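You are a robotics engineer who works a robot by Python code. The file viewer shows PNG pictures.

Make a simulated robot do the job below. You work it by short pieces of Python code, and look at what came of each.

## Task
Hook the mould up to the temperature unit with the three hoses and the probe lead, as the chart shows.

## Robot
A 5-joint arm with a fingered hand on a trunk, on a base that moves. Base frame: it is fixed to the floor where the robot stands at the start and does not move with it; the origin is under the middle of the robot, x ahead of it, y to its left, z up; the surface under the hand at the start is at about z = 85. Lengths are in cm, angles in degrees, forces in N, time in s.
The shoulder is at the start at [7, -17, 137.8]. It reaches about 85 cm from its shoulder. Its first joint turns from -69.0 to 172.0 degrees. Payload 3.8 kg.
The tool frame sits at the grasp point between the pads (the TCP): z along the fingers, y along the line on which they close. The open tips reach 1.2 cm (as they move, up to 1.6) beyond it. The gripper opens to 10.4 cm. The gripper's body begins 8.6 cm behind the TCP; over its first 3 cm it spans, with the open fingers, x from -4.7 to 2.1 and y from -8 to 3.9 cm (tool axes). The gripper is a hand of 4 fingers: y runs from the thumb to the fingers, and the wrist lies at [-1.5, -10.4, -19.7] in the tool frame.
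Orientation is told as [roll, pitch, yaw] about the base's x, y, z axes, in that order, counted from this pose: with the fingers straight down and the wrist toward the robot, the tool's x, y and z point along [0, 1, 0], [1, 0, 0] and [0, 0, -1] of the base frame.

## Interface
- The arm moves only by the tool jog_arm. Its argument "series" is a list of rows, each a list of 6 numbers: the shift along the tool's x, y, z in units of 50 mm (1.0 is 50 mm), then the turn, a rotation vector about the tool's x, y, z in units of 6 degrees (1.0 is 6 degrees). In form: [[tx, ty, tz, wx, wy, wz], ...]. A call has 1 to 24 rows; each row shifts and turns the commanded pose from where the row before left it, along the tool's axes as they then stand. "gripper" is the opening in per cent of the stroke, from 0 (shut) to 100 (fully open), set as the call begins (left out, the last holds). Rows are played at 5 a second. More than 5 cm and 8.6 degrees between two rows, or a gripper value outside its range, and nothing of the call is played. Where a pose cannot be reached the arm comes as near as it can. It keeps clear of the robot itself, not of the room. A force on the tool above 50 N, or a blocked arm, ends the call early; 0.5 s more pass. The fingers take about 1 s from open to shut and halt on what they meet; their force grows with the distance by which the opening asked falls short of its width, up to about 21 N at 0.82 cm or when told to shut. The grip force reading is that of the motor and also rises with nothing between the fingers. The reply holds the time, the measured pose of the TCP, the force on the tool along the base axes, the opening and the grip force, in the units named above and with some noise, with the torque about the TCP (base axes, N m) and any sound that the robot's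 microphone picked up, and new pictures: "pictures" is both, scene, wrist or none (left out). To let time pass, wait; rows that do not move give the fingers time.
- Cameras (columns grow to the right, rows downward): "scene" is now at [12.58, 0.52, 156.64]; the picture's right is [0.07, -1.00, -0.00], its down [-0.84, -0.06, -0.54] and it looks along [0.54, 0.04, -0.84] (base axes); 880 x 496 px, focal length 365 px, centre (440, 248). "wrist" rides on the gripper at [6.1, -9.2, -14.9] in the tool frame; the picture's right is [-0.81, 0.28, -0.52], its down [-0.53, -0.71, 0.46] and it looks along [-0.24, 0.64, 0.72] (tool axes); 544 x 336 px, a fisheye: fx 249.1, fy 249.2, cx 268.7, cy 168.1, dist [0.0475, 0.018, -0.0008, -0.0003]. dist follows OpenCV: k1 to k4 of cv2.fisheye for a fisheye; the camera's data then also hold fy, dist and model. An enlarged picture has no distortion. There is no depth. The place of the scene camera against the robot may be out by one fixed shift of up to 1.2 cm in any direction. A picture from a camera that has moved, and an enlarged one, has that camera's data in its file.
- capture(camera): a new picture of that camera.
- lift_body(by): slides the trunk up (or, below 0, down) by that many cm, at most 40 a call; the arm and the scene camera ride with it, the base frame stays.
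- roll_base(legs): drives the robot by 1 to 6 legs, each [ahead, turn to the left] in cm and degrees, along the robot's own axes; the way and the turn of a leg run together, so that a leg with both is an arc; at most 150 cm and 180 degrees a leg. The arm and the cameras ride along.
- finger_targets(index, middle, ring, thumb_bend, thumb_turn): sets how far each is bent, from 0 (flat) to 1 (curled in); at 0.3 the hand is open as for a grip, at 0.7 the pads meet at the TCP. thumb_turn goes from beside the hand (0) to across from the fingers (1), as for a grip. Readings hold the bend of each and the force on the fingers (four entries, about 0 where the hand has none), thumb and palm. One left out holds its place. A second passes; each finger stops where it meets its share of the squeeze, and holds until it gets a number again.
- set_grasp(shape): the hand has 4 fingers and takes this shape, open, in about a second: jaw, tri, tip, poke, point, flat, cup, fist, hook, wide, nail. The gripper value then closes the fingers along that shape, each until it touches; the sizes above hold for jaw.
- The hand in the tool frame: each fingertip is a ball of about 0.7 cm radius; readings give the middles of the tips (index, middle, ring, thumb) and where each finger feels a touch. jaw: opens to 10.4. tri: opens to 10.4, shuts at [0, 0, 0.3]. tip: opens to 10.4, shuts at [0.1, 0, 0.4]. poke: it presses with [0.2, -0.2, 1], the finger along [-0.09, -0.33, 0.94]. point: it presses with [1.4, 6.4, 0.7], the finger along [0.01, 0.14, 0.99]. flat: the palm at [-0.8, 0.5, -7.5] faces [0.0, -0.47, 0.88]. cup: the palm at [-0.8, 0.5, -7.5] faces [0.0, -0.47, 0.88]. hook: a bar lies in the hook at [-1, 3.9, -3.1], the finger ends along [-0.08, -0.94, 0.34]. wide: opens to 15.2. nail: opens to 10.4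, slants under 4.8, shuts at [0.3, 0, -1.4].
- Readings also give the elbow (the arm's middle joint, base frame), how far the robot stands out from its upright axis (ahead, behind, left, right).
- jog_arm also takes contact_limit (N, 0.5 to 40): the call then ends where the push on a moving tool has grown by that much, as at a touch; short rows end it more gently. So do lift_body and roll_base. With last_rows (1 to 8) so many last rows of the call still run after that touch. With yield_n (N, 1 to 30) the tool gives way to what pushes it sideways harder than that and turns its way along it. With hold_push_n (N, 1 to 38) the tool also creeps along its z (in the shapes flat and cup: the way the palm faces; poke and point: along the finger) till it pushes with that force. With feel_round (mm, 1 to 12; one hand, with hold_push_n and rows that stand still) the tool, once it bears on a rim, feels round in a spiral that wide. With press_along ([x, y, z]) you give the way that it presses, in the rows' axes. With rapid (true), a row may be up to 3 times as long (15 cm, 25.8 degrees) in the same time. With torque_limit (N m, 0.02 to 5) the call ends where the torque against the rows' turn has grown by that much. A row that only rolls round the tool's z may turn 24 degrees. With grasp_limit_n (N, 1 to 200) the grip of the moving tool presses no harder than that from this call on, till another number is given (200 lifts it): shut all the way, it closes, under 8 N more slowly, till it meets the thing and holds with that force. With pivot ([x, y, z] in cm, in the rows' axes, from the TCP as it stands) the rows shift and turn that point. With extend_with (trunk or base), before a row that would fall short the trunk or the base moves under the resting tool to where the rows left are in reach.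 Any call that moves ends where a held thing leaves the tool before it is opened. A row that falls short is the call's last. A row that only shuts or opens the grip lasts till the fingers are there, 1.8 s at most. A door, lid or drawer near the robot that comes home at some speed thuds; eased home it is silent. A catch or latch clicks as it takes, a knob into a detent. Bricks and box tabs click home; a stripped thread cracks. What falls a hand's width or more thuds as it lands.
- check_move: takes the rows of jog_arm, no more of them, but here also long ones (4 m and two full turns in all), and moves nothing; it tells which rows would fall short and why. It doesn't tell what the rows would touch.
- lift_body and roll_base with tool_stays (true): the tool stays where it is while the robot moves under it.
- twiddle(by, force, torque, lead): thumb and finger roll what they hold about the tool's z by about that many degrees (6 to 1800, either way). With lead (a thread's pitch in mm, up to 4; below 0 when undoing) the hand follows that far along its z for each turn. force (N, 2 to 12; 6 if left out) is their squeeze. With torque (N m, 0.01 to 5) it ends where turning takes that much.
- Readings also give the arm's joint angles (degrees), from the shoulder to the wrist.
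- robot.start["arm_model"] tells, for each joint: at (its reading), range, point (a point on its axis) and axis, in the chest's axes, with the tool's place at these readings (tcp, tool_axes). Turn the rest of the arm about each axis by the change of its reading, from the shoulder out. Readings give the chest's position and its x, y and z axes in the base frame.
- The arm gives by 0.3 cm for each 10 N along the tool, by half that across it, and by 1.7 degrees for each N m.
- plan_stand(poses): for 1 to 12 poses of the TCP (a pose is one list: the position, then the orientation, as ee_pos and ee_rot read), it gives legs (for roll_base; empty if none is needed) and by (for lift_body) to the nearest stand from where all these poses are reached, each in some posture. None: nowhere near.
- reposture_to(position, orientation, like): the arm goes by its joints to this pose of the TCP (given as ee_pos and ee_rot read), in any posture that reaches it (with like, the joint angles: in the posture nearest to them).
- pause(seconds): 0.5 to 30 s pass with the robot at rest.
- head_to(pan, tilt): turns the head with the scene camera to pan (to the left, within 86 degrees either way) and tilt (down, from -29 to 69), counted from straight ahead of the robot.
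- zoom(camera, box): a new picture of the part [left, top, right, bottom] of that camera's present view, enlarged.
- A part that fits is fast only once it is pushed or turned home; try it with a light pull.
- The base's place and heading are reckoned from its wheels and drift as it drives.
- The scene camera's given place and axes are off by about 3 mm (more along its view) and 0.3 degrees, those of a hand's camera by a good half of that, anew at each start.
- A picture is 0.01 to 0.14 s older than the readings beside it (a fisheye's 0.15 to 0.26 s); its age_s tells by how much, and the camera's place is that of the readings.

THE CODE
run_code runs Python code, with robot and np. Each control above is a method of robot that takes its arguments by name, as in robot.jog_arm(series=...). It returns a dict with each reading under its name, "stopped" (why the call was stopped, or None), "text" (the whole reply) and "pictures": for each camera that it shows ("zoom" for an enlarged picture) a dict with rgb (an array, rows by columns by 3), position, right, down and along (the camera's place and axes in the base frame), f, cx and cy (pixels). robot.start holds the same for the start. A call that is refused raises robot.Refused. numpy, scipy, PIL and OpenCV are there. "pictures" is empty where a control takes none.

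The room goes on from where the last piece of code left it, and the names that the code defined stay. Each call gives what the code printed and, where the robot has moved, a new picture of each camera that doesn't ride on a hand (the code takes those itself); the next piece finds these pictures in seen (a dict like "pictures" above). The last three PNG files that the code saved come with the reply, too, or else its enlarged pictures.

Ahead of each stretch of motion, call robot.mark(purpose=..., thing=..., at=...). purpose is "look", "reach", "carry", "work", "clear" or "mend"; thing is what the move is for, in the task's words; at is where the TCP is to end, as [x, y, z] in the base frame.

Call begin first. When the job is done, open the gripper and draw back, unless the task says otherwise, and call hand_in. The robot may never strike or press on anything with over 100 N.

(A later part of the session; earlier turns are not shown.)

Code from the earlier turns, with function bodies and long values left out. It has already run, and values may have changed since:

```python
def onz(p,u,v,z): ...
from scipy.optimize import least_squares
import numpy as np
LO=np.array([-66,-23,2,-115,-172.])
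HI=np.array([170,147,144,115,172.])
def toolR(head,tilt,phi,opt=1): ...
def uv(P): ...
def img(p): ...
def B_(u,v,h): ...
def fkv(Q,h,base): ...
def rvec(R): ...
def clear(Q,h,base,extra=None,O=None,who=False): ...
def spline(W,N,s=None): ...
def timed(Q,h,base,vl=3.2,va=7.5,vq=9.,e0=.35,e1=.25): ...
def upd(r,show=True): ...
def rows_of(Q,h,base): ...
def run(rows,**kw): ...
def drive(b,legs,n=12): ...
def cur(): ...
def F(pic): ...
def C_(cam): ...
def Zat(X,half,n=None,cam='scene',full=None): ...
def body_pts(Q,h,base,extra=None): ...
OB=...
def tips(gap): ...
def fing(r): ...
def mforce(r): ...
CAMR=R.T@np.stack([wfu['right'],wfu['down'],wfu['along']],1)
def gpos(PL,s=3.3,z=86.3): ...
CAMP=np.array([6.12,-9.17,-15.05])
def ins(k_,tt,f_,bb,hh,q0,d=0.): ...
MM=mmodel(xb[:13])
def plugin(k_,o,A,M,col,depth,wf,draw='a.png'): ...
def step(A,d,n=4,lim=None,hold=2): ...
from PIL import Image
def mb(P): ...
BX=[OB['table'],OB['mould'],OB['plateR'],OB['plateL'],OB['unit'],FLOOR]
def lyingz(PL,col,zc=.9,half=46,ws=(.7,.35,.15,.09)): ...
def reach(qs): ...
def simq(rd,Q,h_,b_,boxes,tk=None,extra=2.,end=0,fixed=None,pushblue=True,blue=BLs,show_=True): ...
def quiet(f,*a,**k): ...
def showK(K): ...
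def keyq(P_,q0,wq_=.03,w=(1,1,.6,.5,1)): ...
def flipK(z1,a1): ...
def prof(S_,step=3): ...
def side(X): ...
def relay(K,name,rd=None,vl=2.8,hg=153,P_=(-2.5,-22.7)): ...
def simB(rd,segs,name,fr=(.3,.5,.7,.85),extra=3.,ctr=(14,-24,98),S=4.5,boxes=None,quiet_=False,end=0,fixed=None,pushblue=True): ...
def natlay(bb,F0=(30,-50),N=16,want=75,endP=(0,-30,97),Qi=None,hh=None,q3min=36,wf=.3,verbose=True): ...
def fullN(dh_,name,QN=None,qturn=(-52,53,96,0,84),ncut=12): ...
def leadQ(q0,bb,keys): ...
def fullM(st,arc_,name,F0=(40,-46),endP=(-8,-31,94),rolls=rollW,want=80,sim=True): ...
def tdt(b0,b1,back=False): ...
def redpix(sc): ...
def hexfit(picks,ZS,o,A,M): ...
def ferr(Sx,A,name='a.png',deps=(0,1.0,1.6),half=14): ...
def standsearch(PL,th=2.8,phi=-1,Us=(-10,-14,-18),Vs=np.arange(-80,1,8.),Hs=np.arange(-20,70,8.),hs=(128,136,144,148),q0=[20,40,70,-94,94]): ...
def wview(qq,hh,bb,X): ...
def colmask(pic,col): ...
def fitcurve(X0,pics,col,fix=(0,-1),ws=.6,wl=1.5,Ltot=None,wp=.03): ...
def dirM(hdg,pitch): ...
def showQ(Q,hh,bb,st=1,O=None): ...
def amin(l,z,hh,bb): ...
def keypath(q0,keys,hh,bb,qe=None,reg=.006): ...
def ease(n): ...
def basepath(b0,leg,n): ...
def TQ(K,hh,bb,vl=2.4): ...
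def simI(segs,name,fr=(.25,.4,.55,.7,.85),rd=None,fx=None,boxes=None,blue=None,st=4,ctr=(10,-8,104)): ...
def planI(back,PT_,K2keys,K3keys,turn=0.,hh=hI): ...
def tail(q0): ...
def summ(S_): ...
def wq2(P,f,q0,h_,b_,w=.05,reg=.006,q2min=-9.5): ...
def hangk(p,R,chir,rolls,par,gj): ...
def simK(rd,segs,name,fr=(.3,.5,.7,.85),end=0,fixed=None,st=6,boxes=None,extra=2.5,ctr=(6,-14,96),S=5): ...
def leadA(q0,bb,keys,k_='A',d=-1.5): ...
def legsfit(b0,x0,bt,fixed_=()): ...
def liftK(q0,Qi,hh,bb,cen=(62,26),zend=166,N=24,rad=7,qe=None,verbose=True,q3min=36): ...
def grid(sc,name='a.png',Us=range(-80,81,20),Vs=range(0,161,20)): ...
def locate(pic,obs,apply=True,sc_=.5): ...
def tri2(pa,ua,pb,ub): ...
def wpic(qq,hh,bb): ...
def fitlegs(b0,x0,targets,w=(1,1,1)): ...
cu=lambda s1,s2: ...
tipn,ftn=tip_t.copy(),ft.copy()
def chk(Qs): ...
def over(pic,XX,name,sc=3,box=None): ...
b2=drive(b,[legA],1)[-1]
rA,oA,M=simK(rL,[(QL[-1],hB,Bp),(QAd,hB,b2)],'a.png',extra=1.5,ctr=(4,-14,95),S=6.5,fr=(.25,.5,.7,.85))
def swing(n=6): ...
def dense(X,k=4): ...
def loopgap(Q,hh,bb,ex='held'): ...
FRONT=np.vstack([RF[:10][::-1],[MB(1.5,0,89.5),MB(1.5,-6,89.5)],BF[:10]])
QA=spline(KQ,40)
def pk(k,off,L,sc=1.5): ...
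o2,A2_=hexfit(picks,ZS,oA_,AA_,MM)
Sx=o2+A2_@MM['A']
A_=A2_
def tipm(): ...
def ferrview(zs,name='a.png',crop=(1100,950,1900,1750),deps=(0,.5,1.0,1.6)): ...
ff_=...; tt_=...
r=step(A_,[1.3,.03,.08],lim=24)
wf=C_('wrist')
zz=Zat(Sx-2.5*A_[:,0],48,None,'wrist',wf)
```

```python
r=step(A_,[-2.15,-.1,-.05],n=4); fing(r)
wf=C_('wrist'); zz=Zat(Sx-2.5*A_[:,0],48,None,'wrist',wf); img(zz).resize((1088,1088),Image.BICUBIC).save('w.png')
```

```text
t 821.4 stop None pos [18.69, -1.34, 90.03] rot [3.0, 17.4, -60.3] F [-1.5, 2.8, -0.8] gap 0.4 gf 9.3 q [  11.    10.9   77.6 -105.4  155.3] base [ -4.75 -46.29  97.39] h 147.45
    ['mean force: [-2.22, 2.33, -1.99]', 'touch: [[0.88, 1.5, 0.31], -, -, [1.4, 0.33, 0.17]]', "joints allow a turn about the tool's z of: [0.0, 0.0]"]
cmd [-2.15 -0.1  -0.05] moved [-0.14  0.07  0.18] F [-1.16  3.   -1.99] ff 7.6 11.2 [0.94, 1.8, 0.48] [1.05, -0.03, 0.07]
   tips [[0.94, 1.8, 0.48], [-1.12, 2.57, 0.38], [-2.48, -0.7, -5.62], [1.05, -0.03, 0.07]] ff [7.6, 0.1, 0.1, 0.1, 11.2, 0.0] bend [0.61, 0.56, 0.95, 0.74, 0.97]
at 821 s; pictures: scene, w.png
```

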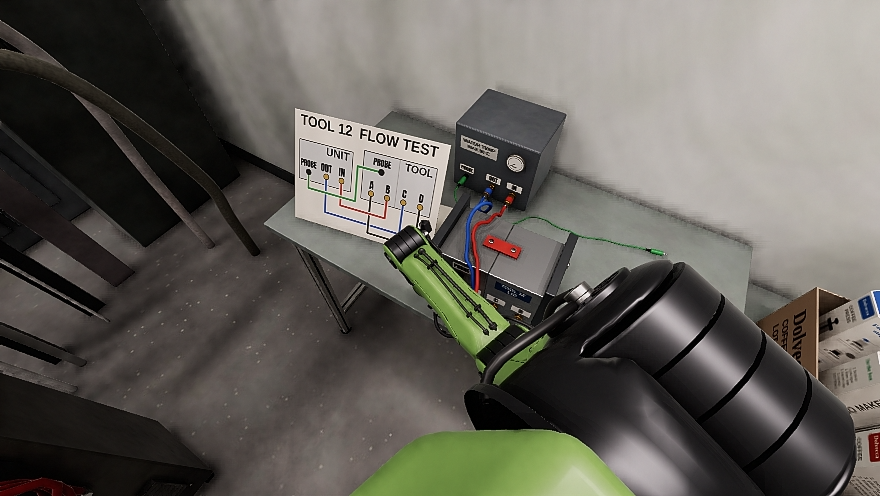

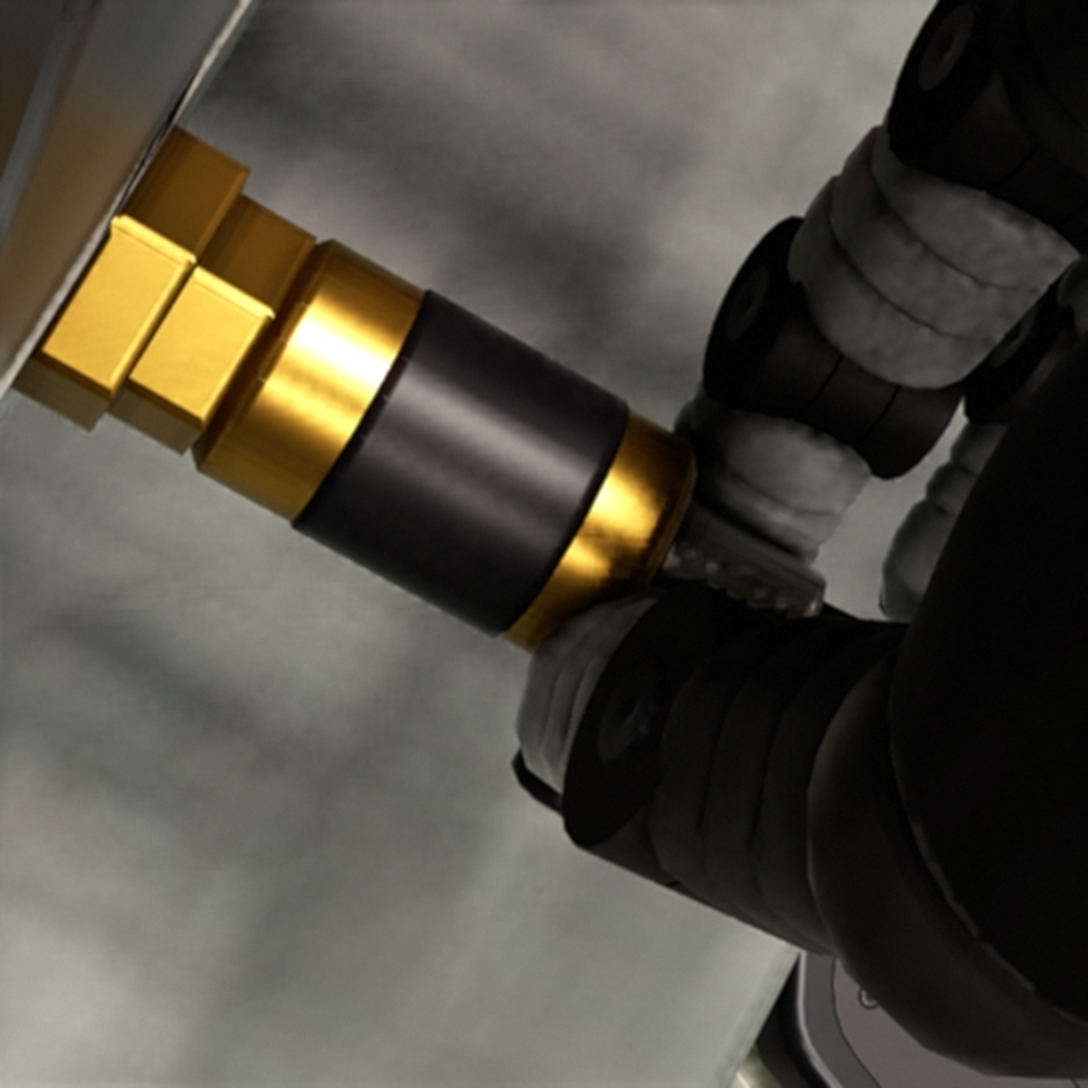

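```python
Qin=spline([ins('A',tipn,ftn,b2,147.37,QA[-1],d=d_)[0] for d_ in (-2,0,1.6)],8)
rA2,oA2,M=quiet(simq,rA,Qin,147.37,b2,BX+[OB['pC'],OB['pB'],OB['sD']],extra=1.,pushblue=False,blue=FRONT)
XA=oA2[-1][1]; print([(mb(x[-1]).round(0).tolist(),int(np.degrees(np.arctan2(*(x[-1]-x[-2])[1::-1])))) for x in XA])
def both(PL,Us=(-12,-16,-20),Vs=np.arange(-50,-10,4.),hs=(147.4,)):
    for u,v,H,hh,qq,c in standsearch(PL,Us=Us,Vs=Vs,hs=hs):
        bb=B_(u,v,H); qd,ph,er=ins('D',tipn,ftn,bb,hh,np.array(qq)+[0,0,10,0,40],d=1.0)
        print(u,v,H,hh,qq,c,'| D',qd.round(0),'phi %.0f err %.1f'%(ph,er),{k:v_[0] for k,v_ in clear(qd,hh,bb,None,who=True).items() if v_[0]<1.5},[x[0][0] for x in loopgap(qd,hh,bb)])
for x in (XA[4],XA[0]):
    PL=(x[-1],np.degrees(np.arctan2(*(x[-1]-x[-2])[1::-1]))); print(mb(PL[0]),PL[1]); both(PL)
```

```text
[([1.0, -34.0, 86.0], -48), ([3.0, -33.0, 86.0], -45), ([-0.0, -34.0, 86.0], -53), ([4.0, -33.0, 86.0], -41), ([8.0, -31.0, 86.0], -28), ([-2.0, -35.0, 86.0], -57), ([1.0, -34.0, 86.0], -51), ([7.0, -32.0, 86.0], -32), ([4.0, -33.0, 86.0], -41), ([-1.0, -35.0, 86.0], -55)]
[  7.79 -31.16  85.98] -28.676353266836394
-12 -30.0 26.3 147.4 [8.0, 15.0, 67.0, -110.0, 159.0] -1.2 | D [-19.   3. 110. -91. 115.] phi 35 err 0.0 {} [7.7, 4.1, 3.4]
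-12 -26.0 23.6 147.4 [8.0, 17.0, 66.0, -108.0, 156.0] -1.2 | D [-20.   5. 110. -91. 114.] phi 32 err 0.0 {} [7.5, 4.1, 3.3]
-12 -22.0 21.1 147.4 [8.0, 19.0, 64.0, -106.0, 152.0] -1.2 | D [-20.   9. 110. -92. 112.] phi 29 err 0.0 {} [7.2, 4.0, 3.3]
-12 -18.0 18.7 147.4 [9.0, 21.0, 61.0, -104.0, 149.0] -1.2 | D [-20.  12. 110. -92. 111.] phi 26 err 0.0 {} [7.0, 4.0, 3.3]
-12 -14.0 16.5 147.4 [11.0, 23.0, 57.0, -100.0, 145.0] -1.2 | D [-20.  15. 109. -92. 110.] phi 23 err 0.0 {} [6.6, 4.0, 3.2]
-16 -42.0 34.3 147.4 [19.0, 11.0, 53.0, -109.0, 167.0] -1.2 | D [ -8.  -2. 100. -89. 122.] phi 40 err 0.0 {} [8.2, 4.2, 3.5]
-16 -38.0 32.0 147.4 [17.0, 13.0, 55.0, -109.0, 164.0] -1.2 | D [-10.   0. 102. -91. 120.] phi 37 err 0.0 {} [7.9, 4.2, 3.4]
-16 -34.0 29.6 147.4 [16.0, 15.0, 56.0, -108.0, 161.0] -1.2 | D [-12.   3. 104. -92. 118.] phi 35 err 0.0 {} [7.7, 4.1, 3.4]
-16 -30.0 27.2 147.4 [15.0, 17.0, 56.0, -107.0, 157.0] -1.2 | D [-13.   5. 105. -93. 117.] phi 32 err 0.0 {} [7.5, 4.1, 3.3]
-16 -26.0 24.9 147.4 [15.0, 19.0, 55.0, -105.0, 154.0] -1.2 | D [-14.   8. 105. -94. 115.] phi 29 err 0.0 {} [7.2, 4.0, 3.3]
-16 -22.0 22.7 147.4 [16.0, 21.0, 52.0, -102.0, 151.0] -1.2 | D [-14.  11. 106. -94. 113.] phi 26 err 0.0 {} [7.0, 4.0, 3.3]
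-16 -18.0 20.8 147.4 [17.0, 23.0, 49.0, -99.0, 147.0] -1.2 | D [-15.  14. 105. -94. 112.] phi 23 err 0.0 {} [6.7, 4.0, 3.2]
-16 -14.0 19.2 147.4 [19.0, 25.0, 44.0, -95.0, 144.0] -1.2 | D [-16.  17. 105. -93. 111.] phi 20 err 0.0 {} [6.0, 3.9, 3.2]
-20 -42.0 35.4 147.4 [28.0, 14.0, 37.0, -102.0, 165.0] -1.2 | D [ -2.   1.  95. -92. 124.] phi 36 err 0.0 {} [7.8, 4.1, 3.4]
-20 -38.0 33.2 147.4 [26.0, 15.0, 40.0, -102.0, 162.0] -1.2 | D [ -4.   3.  97. -93. 122.] phi 34 err 0.0 {} [7.6, 4.1, 3.4]
-20 -34.0 31.1 147.4 [24.0, 17.0, 41.0, -102.0, 159.0] -1.2 | D [ -6.   5.  98. -94. 120.] phi 32 err 0.0 {} [7.4, 4.1, 3.3]
-20 -30.0 29.0 147.4 [23.0, 19.0, 41.0, -100.0, 156.0] -1.2 | D [ -7.   8.  99. -95. 118.] phi 29 err 0.0 {} [7.2, 4.0, 3.3]
-20 -26.0 27.1 147.4 [24.0, 21.0, 40.0, -98.0, 153.0] -1.2 | D [ -8.  10. 100. -96. 116.] phi 26 err 0.0 {} [7.0, 4.0, 3.3]
-20 -22.0 25.4 147.4 [24.0, 23.0, 37.0, -95.0, 149.0] -1.2 | D [ -9.  13. 100. -96. 115.] phi 23 err 0.0 {} [6.7, 4.0, 3.2]
[  1.1  -34.28  85.98] -48.35303296452487
-12 -22.0 9.2 147.4 [11.0, 14.0, 63.0, -110.0, 161.0] 3.8 | D [-14.   1. 106. -91.  98.] phi 36 err 0.0 {} [7.8, 4.1, 3.4]
-12 -18.0 7.1 147.4 [13.0, 17.0, 59.0, -107.0, 158.0] 3.8 | D [-14.   5. 106. -91.  97.] phi 33 err 0.0 {} [7.5, 4.1, 3.4]
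-12 -14.0 5.4 147.4 [16.0, 19.0, 53.0, -104.0, 154.0] 3.8 | D [-13.   8. 105. -91.  96.] phi 29 err 0.0 {} [7.2, 4.0, 3.3]
-16 -30.0 14.8 147.4 [17.0, 11.0, 56.0, -110.0, 168.0] 3.8 | D [ -8.  -3. 100. -90. 103.] phi 40 err 0.0 {} [8.2, 4.2, 3.5]
-16 -26.0 12.7 147.4 [18.0, 13.0, 54.0, -109.0, 164.0] 3.8 | D [ -8.   0. 101. -91. 101.] phi 37 err 0.0 {} [7.9, 4.1, 3.4]
-16 -22.0 10.8 147.4 [19.0, 15.0, 51.0, -106.0, 161.0] 3.8 | D [ -8.   3. 101. -92. 100.] phi 34 err 0.0 {} [7.6, 4.1, 3.4]
-16 -18.0 9.3 147.4 [21.0, 18.0, 46.0, -103.0, 157.0] 3.8 | D [ -8.   6. 101. -92.  98.] phi 31 err 0.0 {} [7.4, 4.1, 3.3]
-16 -14.0 8.2 147.4 [24.0, 20.0, 40.0, -99.0, 154.0] 3.8 | D [ -8.  10. 101. -92.  98.] phi 27 err 0.0 {} [7.1, 4.0, 3.3]
-20 -30.0 16.1 147.4 [26.0, 12.0, 42.0, -105.0, 167.0] 3.8 | D [ -2.  -1.  94. -91. 104.] phi 38 err 0.0 {} [8.0, 4.2, 3.4]
-20 -26.0 14.6 147.4 [26.0, 14.0, 39.0, -103.0, 163.0] 3.8 | D [ -2.   2.  95. -92. 103.] phi 35 err 0.0 {} [7.7, 4.1, 3.4]
at 821 s; pictures: none, as the robot has not moved
```

```python
q,h,b=cur(); p,R,_=fkv(q,h,b); print(mb(p))
KR=keypath(q,[((-4.6,6.5,91.5),0,2,.15),((-5.8,7.0,94),0,4,.12),((-9,7.5,98),0,8,.06),((-14,6.5,102),0,12,.03)],h,b); QR=spline(KR,16); showQ(KR,h,b)
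for x in loopgap(QR[::2],h,b,tips(3.1)): print(x)
pe,Re,_=fkv(QR[-1],h,b); cpos=pe+Re@CAMP; Rw=Re@CAMR; print(mb(cpos))
for x in (XA[4],XA[0]):
    d=Rw.T@(x[-1]-cpos); th=np.arccos(d[2]/np.linalg.norm(d)); print(269+249*th*d[0]/np.hypot(*d[:2]),168+249*th*d[1]/np.hypot(*d[:2]))
```

```text
[-4.7   7.03 89.95]
[  11   11   78 -105  155] [-4.7  7.  90. ] hdgM -0 pitch 2 phi 18 {'sA': 1.2, 'blue2': 0.7, 'pB': 0.8}
[   9   12   83 -108  155] [-4.6  6.5 91.5] hdgM 0 pitch 2 phi 18 {'sA': 1.4, 'blue2': -0.0, 'pB': 1.4}
[   5   11   94 -108  157] [-5.8  7.  94. ] hdgM 0 pitch 5 phi 24 {'blue2': -0.2}
[  -3    9  111 -107  159] [-9.   7.5 98. ] hdgM 0 pitch 8 phi 34 {'blue2': 1.1}
[-15   6 128 -98 159] [-14.    6.5 102. ] hdgM 1 pitch 9 phi 49 {}
[(0.9, 19), (1.6, 19), (1.9, 19), (2.7, 19), (3.7, 19), (4.5, 19), (5.5, 19), (6.8, 19)]
[(2.9, 14), (2.0, 14), (2.5, 7), (3.6, 7), (5.0, 7), (6.1, 11), (7.4, 11), (8.7, 11)]
[(0.9, 19), (1.8, 19), (3.2, 19), (5.0, 19), (7.0, 19), (8.8, 19), (10.5, 19), (12.2, 19)]
[-11.03   1.14 119.62]
288.71485724097835 -75.21670622490362
331.12813593785035 -67.70532896969132
at 821 s; pictures: none, as the robot has not moved
```

```python
def wpix(Q,hh,bb,X):
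    pe,Re,_=fkv(Q,hh,bb); d=(Re@CAMR).T@(X-pe-Re@CAMP); th=np.arccos(d[2]/np.linalg.norm(d)); return np.array([269+249*th*d[0]/np.hypot(*d[:2]),168+249*th*d[1]/np.hypot(*d[:2])]).round(0)
KR=keypath(q,[((-4.6,6.8,91.5),0,2,.15),((-5.3,7.3,94.5),0,4,.1),((-6.5,7.5,99.5),0,8,.05),((-7.5,7,105.5),0,14,.03)],h,b); QR=spline(KR,16); showQ(KR,h,b)
for x in loopgap(QR[::2],h,b,tips(3.1)): print(x)
for leg in ([14,-45],[16,-48],[12,-42]):
    Pb=drive(b,[leg],8); print(leg,uv(Pb[-1]).round(1),round(Pb[-1][2]-20.3),[mb(fkv(QR[-1],h,x)[0]).round(0).astype(int).tolist() for x in Pb[::2]],[wpix(QR[-1],h,Pb[-1],x[-1]).tolist() for x in (XA[4],XA[0])],
      min(min(g[0][0] for g in loopgap(QR[-1],h,x,tips(3.1))) for x in Pb),min(clear(QR[-1],h,x,tips(3.1)) for x in Pb).round(1))
```

```text
[  11   11   78 -105  155] [-4.7  7.  90. ] hdgM -0 pitch 2 phi 18 {'sA': 1.2, 'blue2': 0.7, 'pB': 0.8}
[  10   11   82 -108  155] [-4.6  6.8 91.5] hdgM 0 pitch 2 phi 18 {'sA': 1.4, 'blue2': 0.3, 'pB': 1.6}
[   5   12   95 -108  157] [-5.3  7.3 94.5] hdgM 0 pitch 6 phi 25 {'blue2': 0.0}
[  -1   12  111 -108  159] [-6.5  7.5 99.5] hdgM 0 pitch 11 phi 34 {'blue2': -0.6}
[  -6   14  127 -108  161] [ -7.5   7.  105.5] hdgM -0 pitch 16 phi 44 {'blue2': 1.1}
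[(0.9, 19), (1.9, 19), (2.3, 19), (3.0, 19), (3.5, 7), (3.7, 19), (4.1, 19), (5.1, 19)]
[(2.9, 14), (2.3, 14), (2.5, 7), (3.0, 7), (3.7, 7), (3.9, 19), (4.5, 19), (5.5, 11)]
[(0.9, 19), (1.9, 19), (3.1, 19), (4.5, 19), (6.1, 19), (7.9, 19), (9.9, 19), (12.1, 19)]
[14, -45] [-13.  -31.7] 25 [[-8, 7, 105], [-1, 2, 105], [4, -5, 105], [8, -12, 105], [10, -20, 105]] [[271.0, 114.0], [309.0, 87.0]] 0.2 -1.6
[16, -48] [-11.4 -30.6] 22 [[-8, 7, 105], [-1, 2, 105], [5, -5, 105], [9, -13, 105], [11, -21, 105]] [[277.0, 121.0], [312.0, 92.0]] 0.1 -1.6
[12, -42] [-14.5 -32.9] 28 [[-8, 7, 105], [-2, 2, 105], [3, -4, 105], [6, -11, 105], [9, -18, 105]] [[266.0, 107.0], [305.0, 82.0]] 0.5 -1.6
at 821 s; pictures: none, as the robot has not moved
```

```python
KR=keypath(q,[((-4.7,6.8,91.5),0,2,.15),((-6,7.3,94.5),0,4,.1),((-10,7.3,99),0,8,.04),((-17.5,6,103),0,12,.015)],h,b); QR=spline(KR,16); showQ(KR,h,b)
print(chk(QR))
for legs in ([[12,-42]],[[11,-44]],[[5,0],[9,-45]]):
    Pb=drive(b,legs,8); print(legs,uv(Pb[-1]).round(1),round(Pb[-1][2]-20.3),[mb(fkv(QR[-1],h,x)[0]).round(0).astype(int).tolist() for x in Pb[::2]],[wpix(QR[-1],h,Pb[-1],x[-1]).tolist() for x in (XA[4],XA[0])],
      min(min(g[0][0] for g in loopgap(QR[-1],h,x,tips(3.1))) for x in Pb),min(clear(QR[-1],h,x,tips(3.1)) for x in Pb).round(1))
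```

```text
[  11   11   78 -105  155] [-4.7  7.  90. ] hdgM -0 pitch 2 phi 18 {'sA': 1.2, 'blue2': 0.7, 'pB': 0.8}
[  10   11   82 -108  155] [-4.7  6.8 91.5] hdgM 0 pitch 2 phi 18 {'sA': 1.5, 'blue2': 0.2, 'pB': 1.6}
[   4   11   96 -108  157] [-6.   7.3 94.5] hdgM 0 pitch 6 phi 25 {'blue2': -0.1}
[  -4    8  114 -108  159] [-10.    7.3  99. ] hdgM 0 pitch 8 phi 36 {'blue2': 1.9}
[ -16    1  132 -104  157] [-17.5   6.  103. ] hdgM 2 pitch 5 phi 48 {}
every row is in reach
[[12, -42]] [-14.5 -32.9] 28 [[-17, 6, 103], [-12, 3, 103], [-7, -1, 103], [-3, -7, 103], [1, -12, 103]] [[194.0, 49.0], [238.0, 23.0]] 1.5 -0.7
[[11, -44]] [-15.  -33.8] 26 [[-17, 6, 103], [-12, 2, 103], [-7, -3, 103], [-3, -8, 103], [0, -15, 103]] [[187.0, 67.0], [231.0, 38.0]] 1.8 -0.7
[[5, 0], [9, -45]] [-14.5 -30.6] 25 [[-17, 6, 103], [-17, 7, 103], [-17, 8, 103], [-16, 9, 103], [-16, 11, 103], [-10, 6, 103], [-5, 1, 103], [-2, -5, 103], [1, -12, 103]] [[187.0, 51.0], [230.0, 23.0]] 0.4 -1.7
at 821 s; pictures: scene
```

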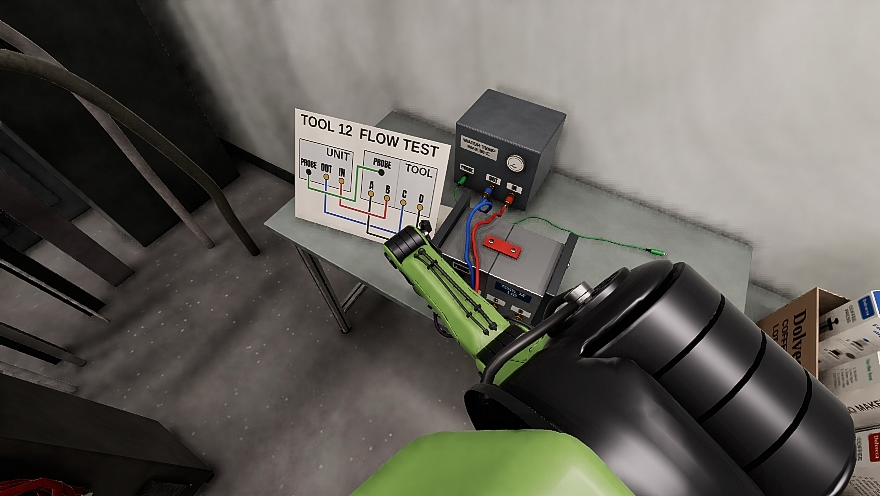

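```python
KR=keypath(q,[((-4.7,6.8,91.5),0,2,.15),((-6.2,7.3,94.5),0,4,.1),((-11,6.5,98),0,8,.04),((-15,1,100.5),-4,12,.02),((-16,-7,101),-10,12,.015)],h,b); QR=spline(KR,24); showQ(KR,h,b)
print(chk(QR))
for x in loopgap(QR[::3],h,b,tips(3.1)): print(x)
for legs in ([[12,-42]],[[11,-44]],[[5,0],[9,-45]]):
    Pb=drive(b,legs,8); print(legs,uv(Pb[-1]).round(1),round(Pb[-1][2]-20.3),[mb(fkv(QR[-1],h,x)[0]).round(0).astype(int).tolist() for x in Pb[::2]],[wpix(QR[-1],h,Pb[-1],x[-1]).tolist() for x in (XA[4],XA[0])],
      min(min(g[0][0] for g in loopgap(QR[-1],h,x,tips(3.1))) for x in Pb),min(min((v[0],k) for k,v in clear(QR[-1],h,x,tips(3.1),who=True).items()) for x in Pb[2:]))
```

```text
[  11   11   78 -105  155] [-4.7  7.  90. ] hdgM -0 pitch 2 phi 18 {'sA': 1.2, 'blue2': 0.7, 'pB': 0.8}
[  10   11   82 -108  155] [-4.7  6.8 91.5] hdgM 0 pitch 2 phi 18 {'sA': 1.5, 'blue2': 0.2, 'pB': 1.6}
[   4   11   96 -108  157] [-6.2  7.3 94.5] hdgM 0 pitch 6 phi 26 {'blue2': -0.1}
[  -6    8  115 -106  159] [-11.    6.5  98. ] hdgM 0 pitch 7 phi 36 {}
[ -20    7  130 -104  164] [-15.    1.  100.5] hdgM -3 pitch 7 phi 41 {}
[ -29   11  137 -108  167] [-15.9  -6.9 100.6] hdgM -3 pitch 8 phi 33 {}
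every row is in reach
[(0.9, 19), (1.9, 19), (2.4, 19), (3.2, 19), (4.0, 19), (5.3, 11), (6.5, 11), (7.3, 16)]
[(2.9, 14), (2.4, 14), (3.2, 7), (4.6, 7), (6.3, 11), (7.5, 11), (8.4, 11), (8.9, 16)]
[(0.9, 19), (2.4, 19), (4.2, 19), (6.3, 19), (8.5, 19), (10.8, 19), (12.4, 16), (13.4, 16)]
Traceback (most recent call last):
  File "code526", line 6, in <module>
    min(min(g[0][0] for g in loopgap(QR[-1],h,x,tips(3.1))) for x in Pb),min(min((v[0],k) for k,v in clear(QR[-1],h,x,tips(3.1),who=True).items()) for x in Pb[2:]))
                                                                         ~~~^^^^^^^^^^^^^^^^^^^^^^^^^^^^^^^^^^^^^^^^^^^^^^^^^^^^^^^^^^^^^^^^^^^^^^^^^^^^^^^^^^^^^^^
  File "code526", line 6, in <genexpr>
    min(min(g[0][0] for g in loopgap(QR[-1],h,x,tips(3.1))) for x in Pb),min(min((v[0],k) for k,v in clear(QR[-1],h,x,tips(3.1),who=True).items()) for x in Pb[2:]))
                                                                             ~~~^^^^^^^^^^^^^^^^^^^^^^^^^^^^^^^^^^^^^^^^^^^^^^^^^^^^^^^^^^^^^^^^^^
ValueError: min() iterable argument is empty
at 821 s; pictures: scene
```

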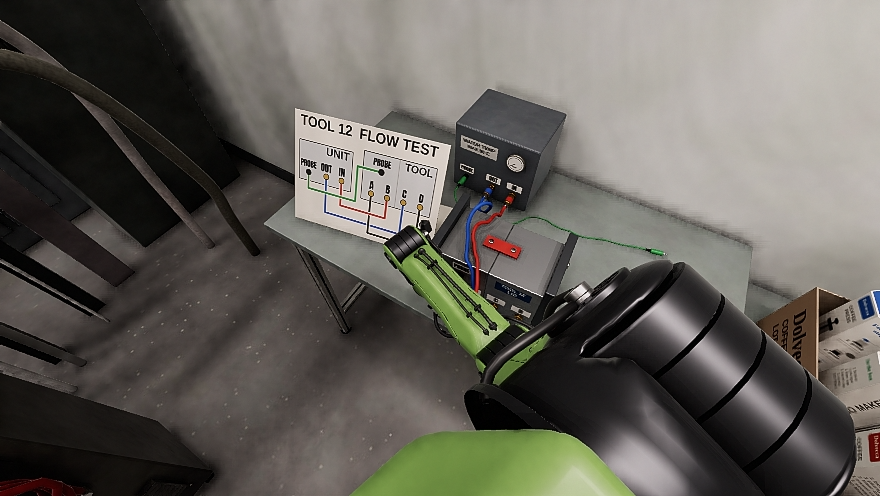

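```python
for endk in [((-16,-7,101),-10,12,.015),((-15,-10,98),5,8,.03),((-15,-10,98),15,8,.05)]:
    KR=keypath(q,[((-4.7,6.8,91.5),0,2,.15),((-6.2,7.3,94.5),0,4,.1),((-11,6.3,97),0,8,.04),((-14.5,0,98.5),2,8,.02),endk],h,b); QR=spline(KR,24); showQ(KR[-2:],h,b)
    print([wpix(QR[-1],h,b,x[j]).tolist() for x in (XA[4],XA[0]) for j in (-1,-2)])
    for legs in ([[12,-42]],[[5,0],[9,-45]]):
        Pb=drive(b,legs,8); print(legs,uv(Pb[-1]).round(1),round(Pb[-1][2]-20.3),[mb(fkv(QR[-1],h,x)[0]).round(0).astype(int).tolist() for x in Pb[::2]],
      min(min(g[0][0] for g in loopgap(QR[-1],h,x,tips(3.1))) for x in Pb),min(clear(QR[-1],h,x,tips(3.1)) for x in Pb).round(1))
```

```text
[ -18    8  126 -107  159] [-14.5   0.   98.5] hdgM 2 pitch 6 phi 35 {}
[ -29   11  137 -108  167] [-15.9  -6.9 100.6] hdgM -3 pitch 8 phi 33 {}
[[196.0, -0.0], [198.0, 25.0], [240.0, 2.0], [233.0, 27.0]]
[[12, -42]] [-14.5 -32.9] 28 [[-16, -7, 101], [-13, -10, 101], [-10, -14, 101], [-8, -18, 101], [-7, -23, 101]] 8.0 5.3
[[5, 0], [9, -45]] [-14.5 -30.6] 25 [[-16, -7, 101], [-15, -6, 101], [-15, -5, 101], [-14, -3, 101], [-14, -2, 101], [-11, -7, 101], [-9, -12, 101], [-8, -17, 101], [-7, -22, 101]] 5.1 2.7
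[ -18    8  126 -107  159] [-14.5   0.   98.5] hdgM 2 pitch 6 phi 35 {}
[ -31   14  132 -108  161] [-15. -10.  98.] hdgM 5 pitch 8 phi 26 {}
[[205.0, 17.0], [204.0, 43.0], [250.0, 25.0], [239.0, 50.0]]
[[12, -42]] [-14.5 -32.9] 28 [[-15, -10, 98], [-12, -13, 98], [-10, -17, 98], [-9, -22, 98], [-8, -26, 98]] 8.9 5.4
[[5, 0], [9, -45]] [-14.5 -30.6] 25 [[-15, -10, 98], [-15, -9, 98], [-14, -8, 98], [-14, -7, 98], [-13, -5, 98], [-11, -10, 98], [-9, -15, 98], [-9, -20, 98], [-9, -25, 98]] 5.1 2.2
[ -18    8  126 -107  159] [-14.5   0.   98.5] hdgM 2 pitch 6 phi 35 {}
[ -33   16  133 -105  152] [-15. -10.  98.] hdgM 15 pitch 8 phi 26 {}
[[238.0, 15.0], [233.0, 40.0], [280.0, 31.0], [266.0, 53.0]]
[[12, -42]] [-14.5 -32.9] 28 [[-15, -10, 98], [-12, -13, 98], [-10, -17, 98], [-9, -22, 98], [-8, -26, 98]] 9.1 5.7
[[5, 0], [9, -45]] [-14.5 -30.6] 25 [[-15, -10, 98], [-15, -9, 98], [-14, -8, 98], [-14, -7, 98], [-13, -5, 98], [-11, -10, 98], [-9, -15, 98], [-9, -20, 98], [-9, -25, 98]] 5.4 2.2
at 821 s; pictures: none, as the robot has not moved
```

```python
r=step(A_,[-.5,.1,-.05],n=2,hold=2)
wf=C_('wrist'); zz=Zat(Sx-2.5*A_[:,0],48,None,'wrist',wf); img(zz).resize((816,816),Image.BICUBIC).save('a.png')
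q,h,b=cur()
KR=keypath(q,[((-4.9,6.8,91.5),0,2,.15),((-6.3,7.3,94.5),0,4,.1),((-11,6.3,97),0,8,.04),((-14.5,0,98),2,8,.02),((-15,-10.5,97.5),3,8,.03)],h,b); QR=spline(KR,24)
robot.mark(purpose='clear',thing='black hose',at=[float(x) for x in fkv(QR[-1],h,b)[0]])
Qd=timed(QR,h,b,vl=2.6,va=7); print(len(Qd))
r=run([[0]*6]*3+rows_of(Qd,h,b)+[[0]*6],gripper=30); fing(r)
wf=C_('wrist'); img(wf).resize((1088,672),Image.LANCZOS).save('w.png')
```

```text
t 822.3 stop None pos [18.49, -1.51, 89.81] rot [3.2, 18.4, -59.9] F [3.4, 4.7, -1.4] gap 0.37 gf 9.0 q [  10.1   10.7   78.9 -104.9  155.5] base [ -4.62 -46.3   97.42] h 147.51
    ['mean force: [3.44, 4.2, -1.01]', 'touch: [[0.94, 1.43, 0.33], -, -, [1.54, 0.34, 0.07]]', "joints allow a turn about the tool's z of: [0.0, 0.0]"]
cmd [-0.5   0.1  -0.05] moved [-0.21 -0.04  0.03] F [ 4.79  2.56 -1.02] ff 7.5 9.9 [0.94, 1.8, 0.48] [1.28, -0.07, 0.03]
15
t 826.7 stop None pos [18.03, -21.86, 97.59] rot [9.0, 24.3, -54.5] F [1.2, -0.2, 0.8] gap 3.17 gf 0.1 q [ -30.8   13.3  131.5 -109.4  162.5] base [ -4.65 -46.48  97.43] h 147.51
    ["joints allow a turn about the tool's z of: [0.0, 0.0]"]
   tips [[0.76, 2.28, 0.41], [-0.93, 2.39, 0.31], [-2.48, -0.7, -5.62], [0.03, -2.35, 0.3]] ff [0.1, 0.1, 0.0, 0.0, 0.1, 0.0] bend [0.58, 0.58, 0.95, 0.58, 1.0]
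at 827 s; pictures: scene, a.png, w.png
```

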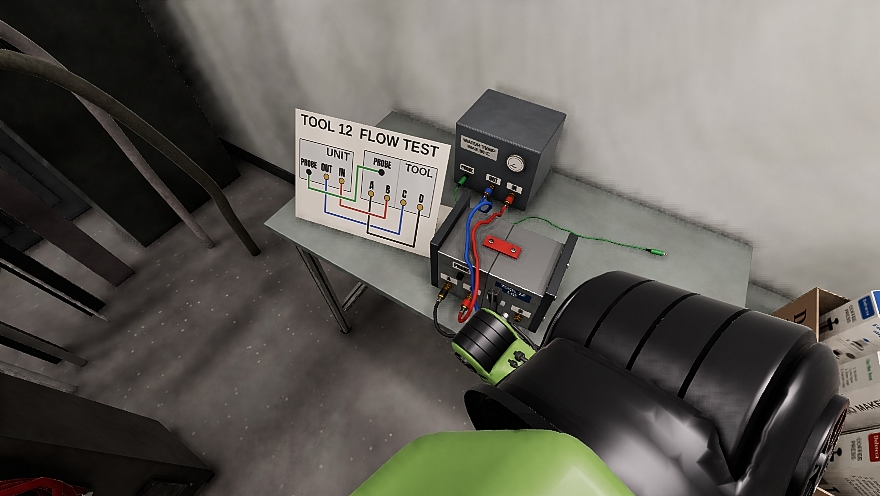

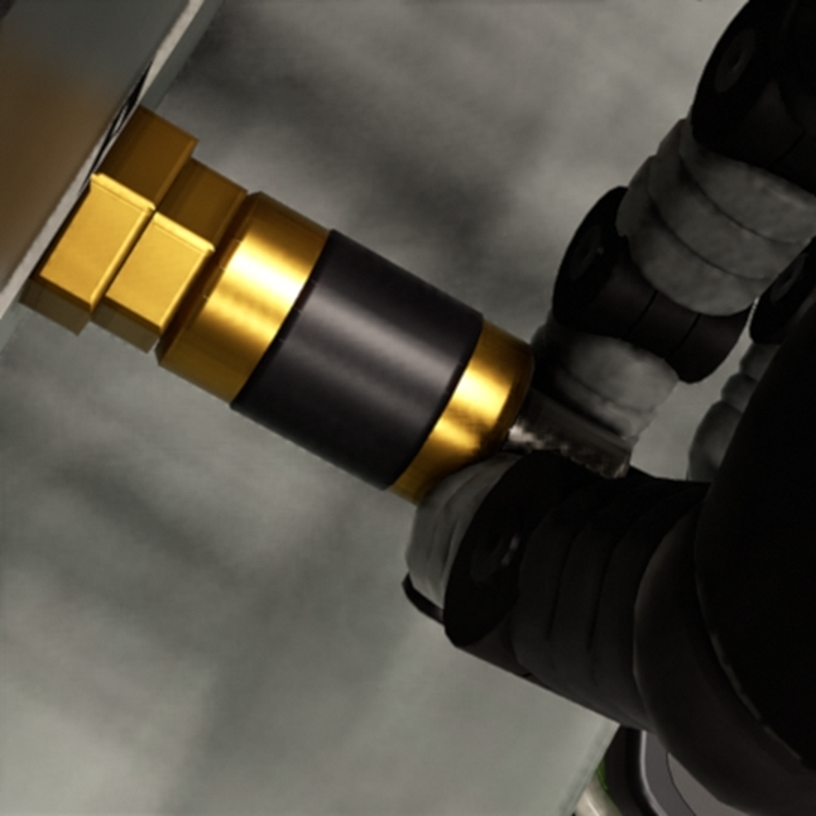

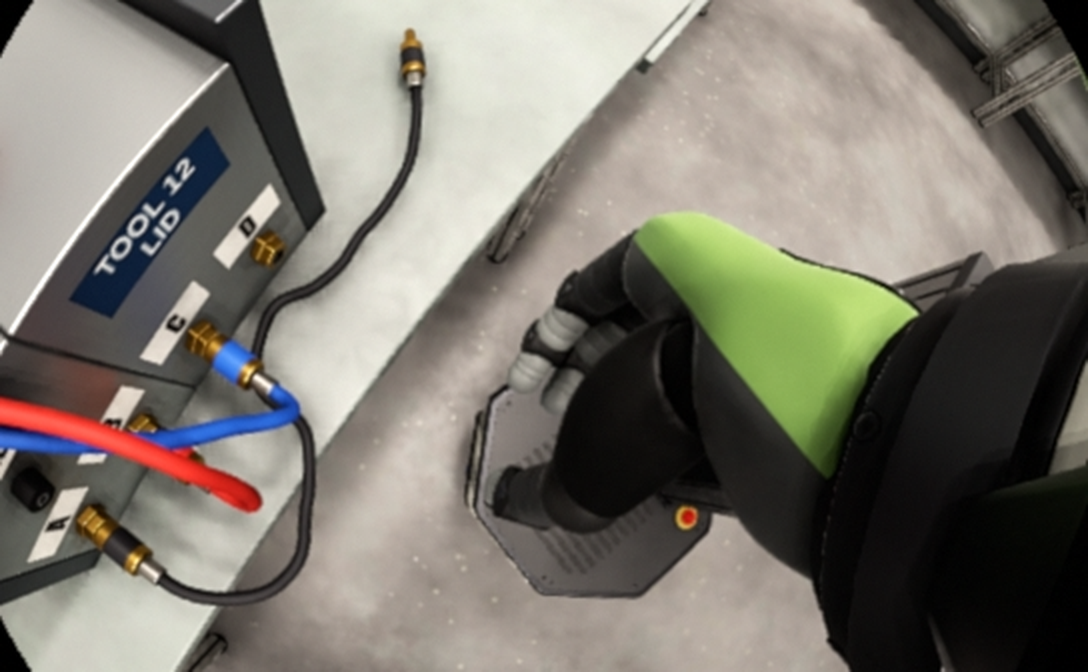

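```python
T_=onz(F(wf),409/2,29/2,85.95); F_=onz(F(wf),415.5/2,86/2,85.95); PL=(T_,np.degrees(np.arctan2(*(T_-F_)[1::-1]))); print(mb(T_),mb(F_),PL[1],np.linalg.norm(T_-F_))
PL=lyingz(PL,'black',zc=85.9,half=26); print(mb(PL[0]),PL[1]-22.9)
over(wf,XA,'b.png',3,(20,0,260,320)); Image.open('a.png').save('a.png')
both(PL,Us=(-12,-15,-18),Vs=np.arange(-42,-10,4.))
```

```text
[  5.88 -32.51  85.95] [  1.97 -28.19  85.95] -24.921821758845194 5.82674228182859
  edges {'sil': 19, 'band': 38, 'tip': 0} med res 0.007 cm sd depth 0.223
plug [ 48.59 -37.95  84.29] -25.9 0.03 cam-fk [ 0.17  0.07 -0.02] in tool [19.   28.41  4.81]
[  6.42 -33.6   84.31] -48.79538986158982
-12 -30.0 25.5 147.4 [4.0, 17.0, 71.0, -110.0, 156.0] 0.8 | D [-19.   2. 109. -90. 115.] phi 35 err 0.0 {} [7.7, 4.1, 3.4]
-12 -26.0 22.7 147.4 [4.0, 19.0, 70.0, -108.0, 153.0] 0.8 | D [-19.   5. 110. -91. 113.] phi 32 err 0.0 {} [7.5, 4.1, 3.3]
-12 -22.0 20.0 147.4 [5.0, 21.0, 67.0, -105.0, 149.0] 0.8 | D [-20.   8. 110. -92. 111.] phi 30 err 0.0 {} [7.3, 4.0, 3.3]
-12 -18.0 17.4 147.4 [6.0, 23.0, 64.0, -102.0, 145.0] 0.8 | D [-20.  11. 110. -92. 109.] phi 26 err 0.0 {} [7.0, 4.0, 3.3]
-12 -14.0 15.2 147.4 [8.0, 25.0, 60.0, -99.0, 142.0] 0.8 | D [-20.  14. 109. -92. 108.] phi 23 err 0.0 {} [6.7, 4.0, 3.2]
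-15 -38.0 31.4 147.4 [10.0, 14.0, 65.0, -111.0, 161.0] 0.8 | D [-12.  -1. 103. -90. 120.] phi 38 err 0.0 {} [8.0, 4.2, 3.4]
-15 -34.0 28.7 147.4 [9.0, 16.0, 65.0, -109.0, 158.0] 0.8 | D [-13.   1. 105. -91. 117.] phi 36 err 0.0 {} [7.8, 4.1, 3.4]
-15 -30.0 26.1 147.4 [9.0, 18.0, 64.0, -108.0, 155.0] 0.8 | D [-14.   4. 106. -92. 115.] phi 33 err 0.0 {} [7.6, 4.1, 3.4]
-15 -26.0 23.5 147.4 [9.0, 20.0, 62.0, -105.0, 151.0] 0.8 | D [-15.   7. 106. -93. 113.] phi 31 err 0.0 {} [7.4, 4.1, 3.3]
-15 -22.0 21.1 147.4 [10.0, 22.0, 60.0, -103.0, 148.0] 0.8 | D [-15.   9. 106. -93. 112.] phi 28 err 0.0 {} [7.1, 4.0, 3.3]
-15 -18.0 18.9 147.4 [11.0, 24.0, 56.0, -100.0, 144.0] 0.8 | D [-15.  12. 106. -93. 110.] phi 25 err 0.0 {} [6.9, 4.0, 3.3]
-15 -14.0 17.1 147.4 [14.0, 26.0, 51.0, -96.0, 141.0] 0.8 | D [-16.  16. 105. -93. 109.] phi 22 err 0.0 {} [6.3, 4.0, 3.2]
-18 -42.0 34.2 147.4 [17.0, 14.0, 55.0, -108.0, 163.0] 0.8 | D [ -5.  -1.  97. -90. 122.] phi 39 err 0.0 {} [8.0, 4.2, 3.4]
-18 -38.0 31.8 147.4 [16.0, 15.0, 56.0, -108.0, 160.0] 0.8 | D [ -7.   1.  99. -92. 120.] phi 36 err 0.0 {} [7.8, 4.1, 3.4]
-18 -34.0 29.4 147.4 [15.0, 17.0, 56.0, -106.0, 157.0] 0.8 | D [ -8.   3. 101. -93. 118.] phi 34 err 0.0 {} [7.6, 4.1, 3.4]
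-18 -30.0 27.0 147.4 [14.0, 19.0, 56.0, -105.0, 154.0] 0.8 | D [ -9.   6. 102. -94. 116.] phi 31 err 0.0 {} [7.4, 4.1, 3.3]
-18 -26.0 24.7 147.4 [15.0, 21.0, 54.0, -102.0, 150.0] 0.8 | D [-10.   8. 102. -94. 114.] phi 29 err 0.0 {} [7.2, 4.0, 3.3]
-18 -22.0 22.7 147.4 [16.0, 23.0, 51.0, -99.0, 147.0] 0.8 | D [-11.  11. 103. -95. 113.] phi 26 err 0.0 {} [7.0, 4.0, 3.3]
-18 -18.0 20.8 147.4 [17.0, 25.0, 46.0, -96.0, 143.0] 0.8 | D [-12.  14. 102. -94. 111.] phi 23 err 0.0 {} [6.6, 4.0, 3.2]
-18 -14.0 19.5 147.4 [19.0, 27.0, 40.0, -91.0, 140.0] 0.8 | D [-12.  17. 102. -94. 111.] phi 19 err 0.0 {} [5.8, 3.9, 3.2]
at 827 s; pictures: b.png, a.png
```

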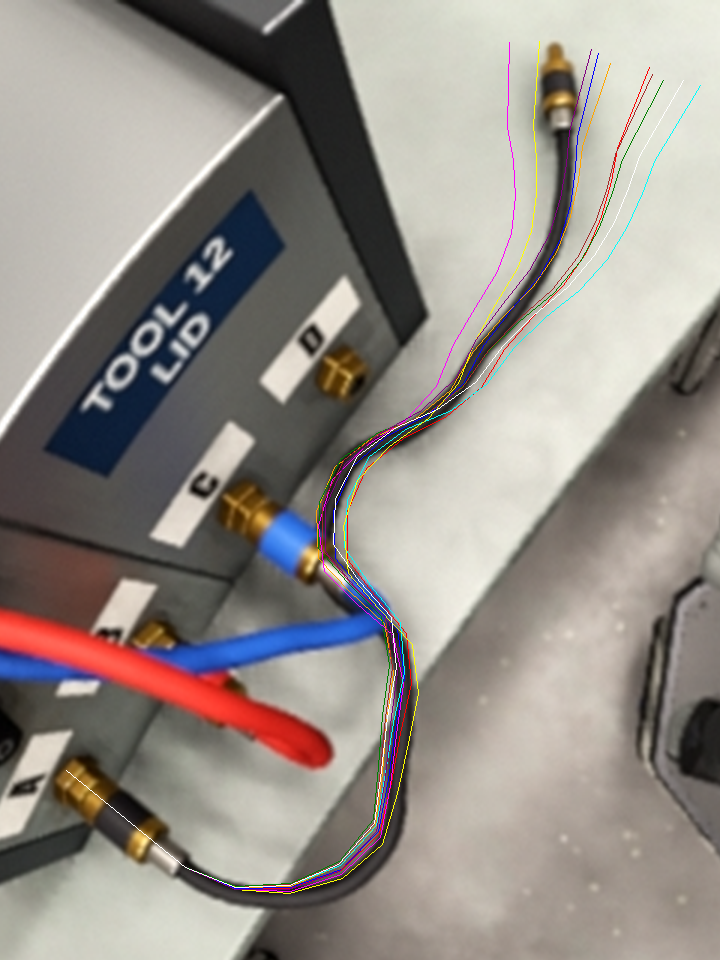

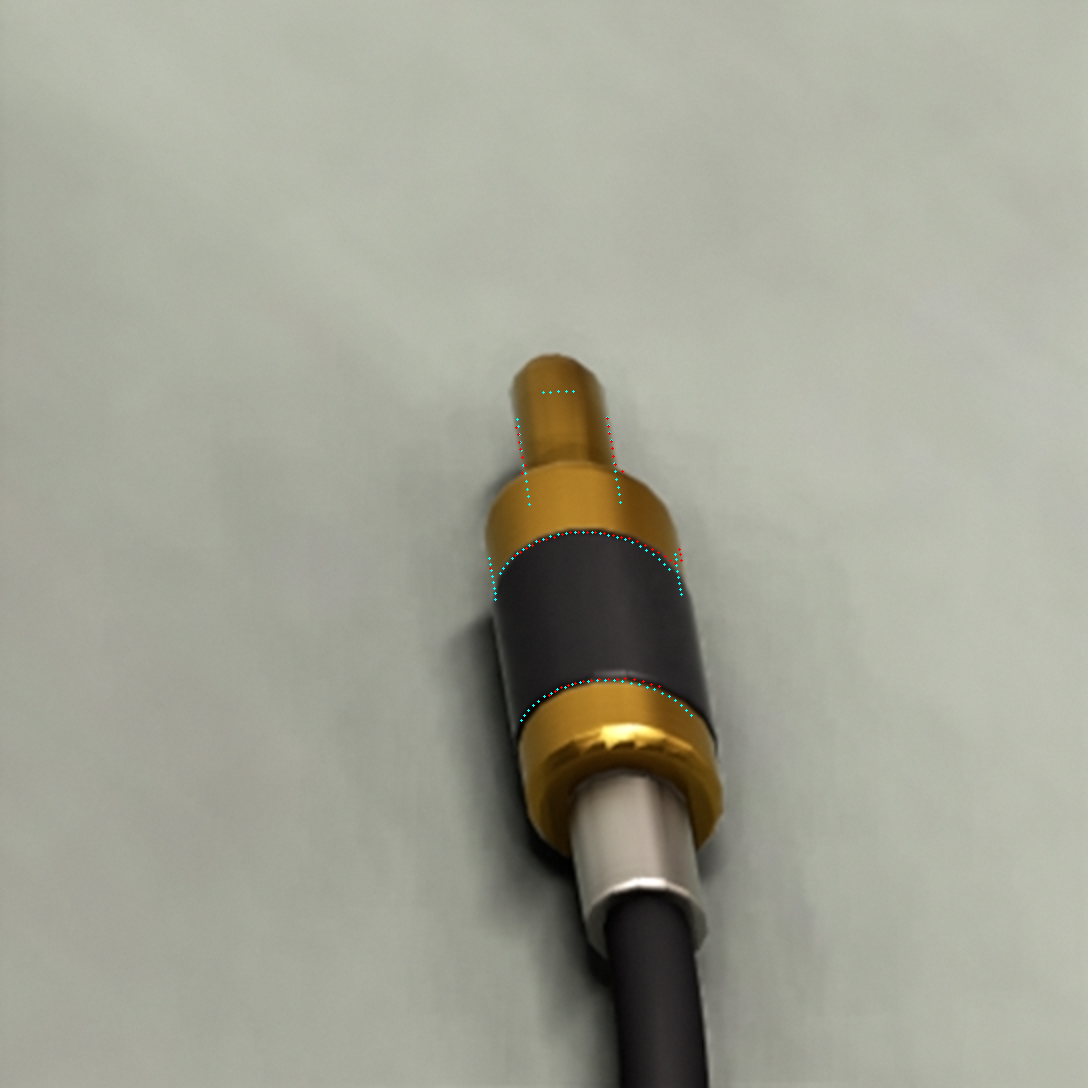

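```python
cp=F(wf)['position']; T_=cp+(PL[0]-cp)*(85.92-cp[2])/(PL[0][2]-cp[2]); PL=(T_,-25.3); print(mb(T_))
def standfor(PL,u,v,hh,th=2.8,phi=-1,q0=[12,18,60,-105,155]):
    pe=gpos(PL,3.36,86.1)
    def g(x):
        p,R,_=fkv(x[:5],hh,B_(u,v,x[5])); return np.r_[3*(p-pe),np.degrees(rvec(R@toolR(PL[1],th,phi,1).T))]
    r=least_squares(g,np.r_[q0,25],bounds=(np.r_[LO+4,-60],np.r_[HI-4,100])); return r.x[:5],B_(u,v,r.x[5]),r.cost
for u,v in ((-14.5,-33),(-17,-28),(-17,-22)):
  for phi in (-1,3,6):
    qq,bb,c=standfor(PL,u,v,h,phi=phi); qd,ph,er=ins('D',tipn,ftn,bb,h,qq+[0,0,10,0,-40],d=1.0)
    print(u,v,round(bb[2]-20.3,1),'phi',phi,qq.round(0),round(c,3),{k:v_ for k,v_ in clear(qq,h,bb,tips(3),who=True).items() if v_[0]<4 and k!='table'},'| D',qd.round(0),ph,{k:v_ for k,v_ in clear(qd,h,bb,None,who=True).items() if v_[0]<2.5})
P,r_,_,_=body_pts(qq,h,bb,tips(3)); print([ (i,mb(P[i]).round(1).tolist(),r_[i]) for i in (0,1,21,22,23)])
```

```text
[  5.49 -32.32  85.92]
-14.5 -33 29.0 phi -1 [   6.   16.   69. -110.  159.] 0.0 {'mould': (2.3, (0,)), 'plateR': (-0.4, (0,)), 'apron': (3.0, (17,))} | D [-14.   2. 106. -91. 118.] 35.0 {'mould': (1.7, (9,)), 'plateR': (2.0, (7,))}
-14.5 -33 26.9 phi 3 [   5.   15.   72. -108.  158.] 0.0 {'mould': (3.4, (0,)), 'plateR': (0.7, (0,)), 'apron': (2.8, (17,))} | D [-14.   1. 105. -91. 115.] 36.4 {'mould': (1.7, (9,)), 'plateR': (2.0, (7,))}
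-14.5 -33 25.2 phi 6 [   4.   14.   74. -107.  157.] 0.0 {'plateR': (1.6, (0,)), 'apron': (2.7, (17,))} | D [-13.   0. 105. -90. 114.] 37.4 {'mould': (1.7, (9,)), 'plateR': (2.0, (7,))}
-17 -28 26.1 phi -1 [  10.   19.   61. -106.  153.] 0.0 {'mould': (2.3, (0,)), 'plateR': (-0.4, (0,)), 'apron': (3.0, (17,))} | D [-12.   7. 104. -94. 116.] 30.2 {'mould': (1.7, (9,)), 'plateR': (1.9, (7,))}
-17 -28 23.6 phi 3 [  10.   18.   65. -104.  152.] 0.0 {'mould': (3.4, (0,)), 'plateR': (0.7, (0,)), 'apron': (2.8, (17,))} | D [-10.   5. 103. -93. 113.] 31.9 {'mould': (1.7, (9,)), 'plateR': (1.9, (7,))}
-17 -28 21.7 phi 6 [   9.   17.   67. -103.  152.] 0.0 {'plateR': (1.6, (0,)), 'apron': (2.7, (17,))} | D [-10.   4. 102. -92. 111.] 33.2 {'mould': (1.7, (9,)), 'plateR': (1.9, (7,))}
-17 -22 22.5 phi -1 [  11.   22.   58. -102.  148.] 0.0 {'mould': (2.3, (0,)), 'plateR': (-0.4, (0,)), 'apron': (3.0, (17,))} | D [-13.  11. 104. -94. 113.] 26.2 {'mould': (1.7, (9,)), 'plateR': (1.8, (7,))}
-17 -22 19.6 phi 3 [  11.   20.   61. -101.  147.] 0.0 {'mould': (3.4, (0,)), 'plateR': (0.7, (0,)), 'apron': (2.8, (17,))} | D [-11.   9. 103. -93. 109.] 28.2 {'mould': (1.7, (9,)), 'plateR': (1.9, (7,))}
-17 -22 17.4 phi 6 [ 11.  19.  63. -99. 146.] 0.0 {'plateR': (1.6, (0,)), 'apron': (2.7, (17,))} | D [-10.   8. 102. -93. 107.] 29.6 {'mould': (1.7, (9,)), 'plateR': (1.9, (7,))}
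[(0, [7.8, -22.4, 106.7], np.float64(4.8)), (1, [6.0, -24.3, 102.4], np.float64(3.5)), (21, [2.5, -22.8, 108.7], np.float64(4.2)), (22, [-2.8, -23.1, 110.7], np.float64(4.3)), (23, [-8.2, -23.5, 112.6], np.float64(4.4))]
at 827 s; pictures: none, as the robot has not moved
```

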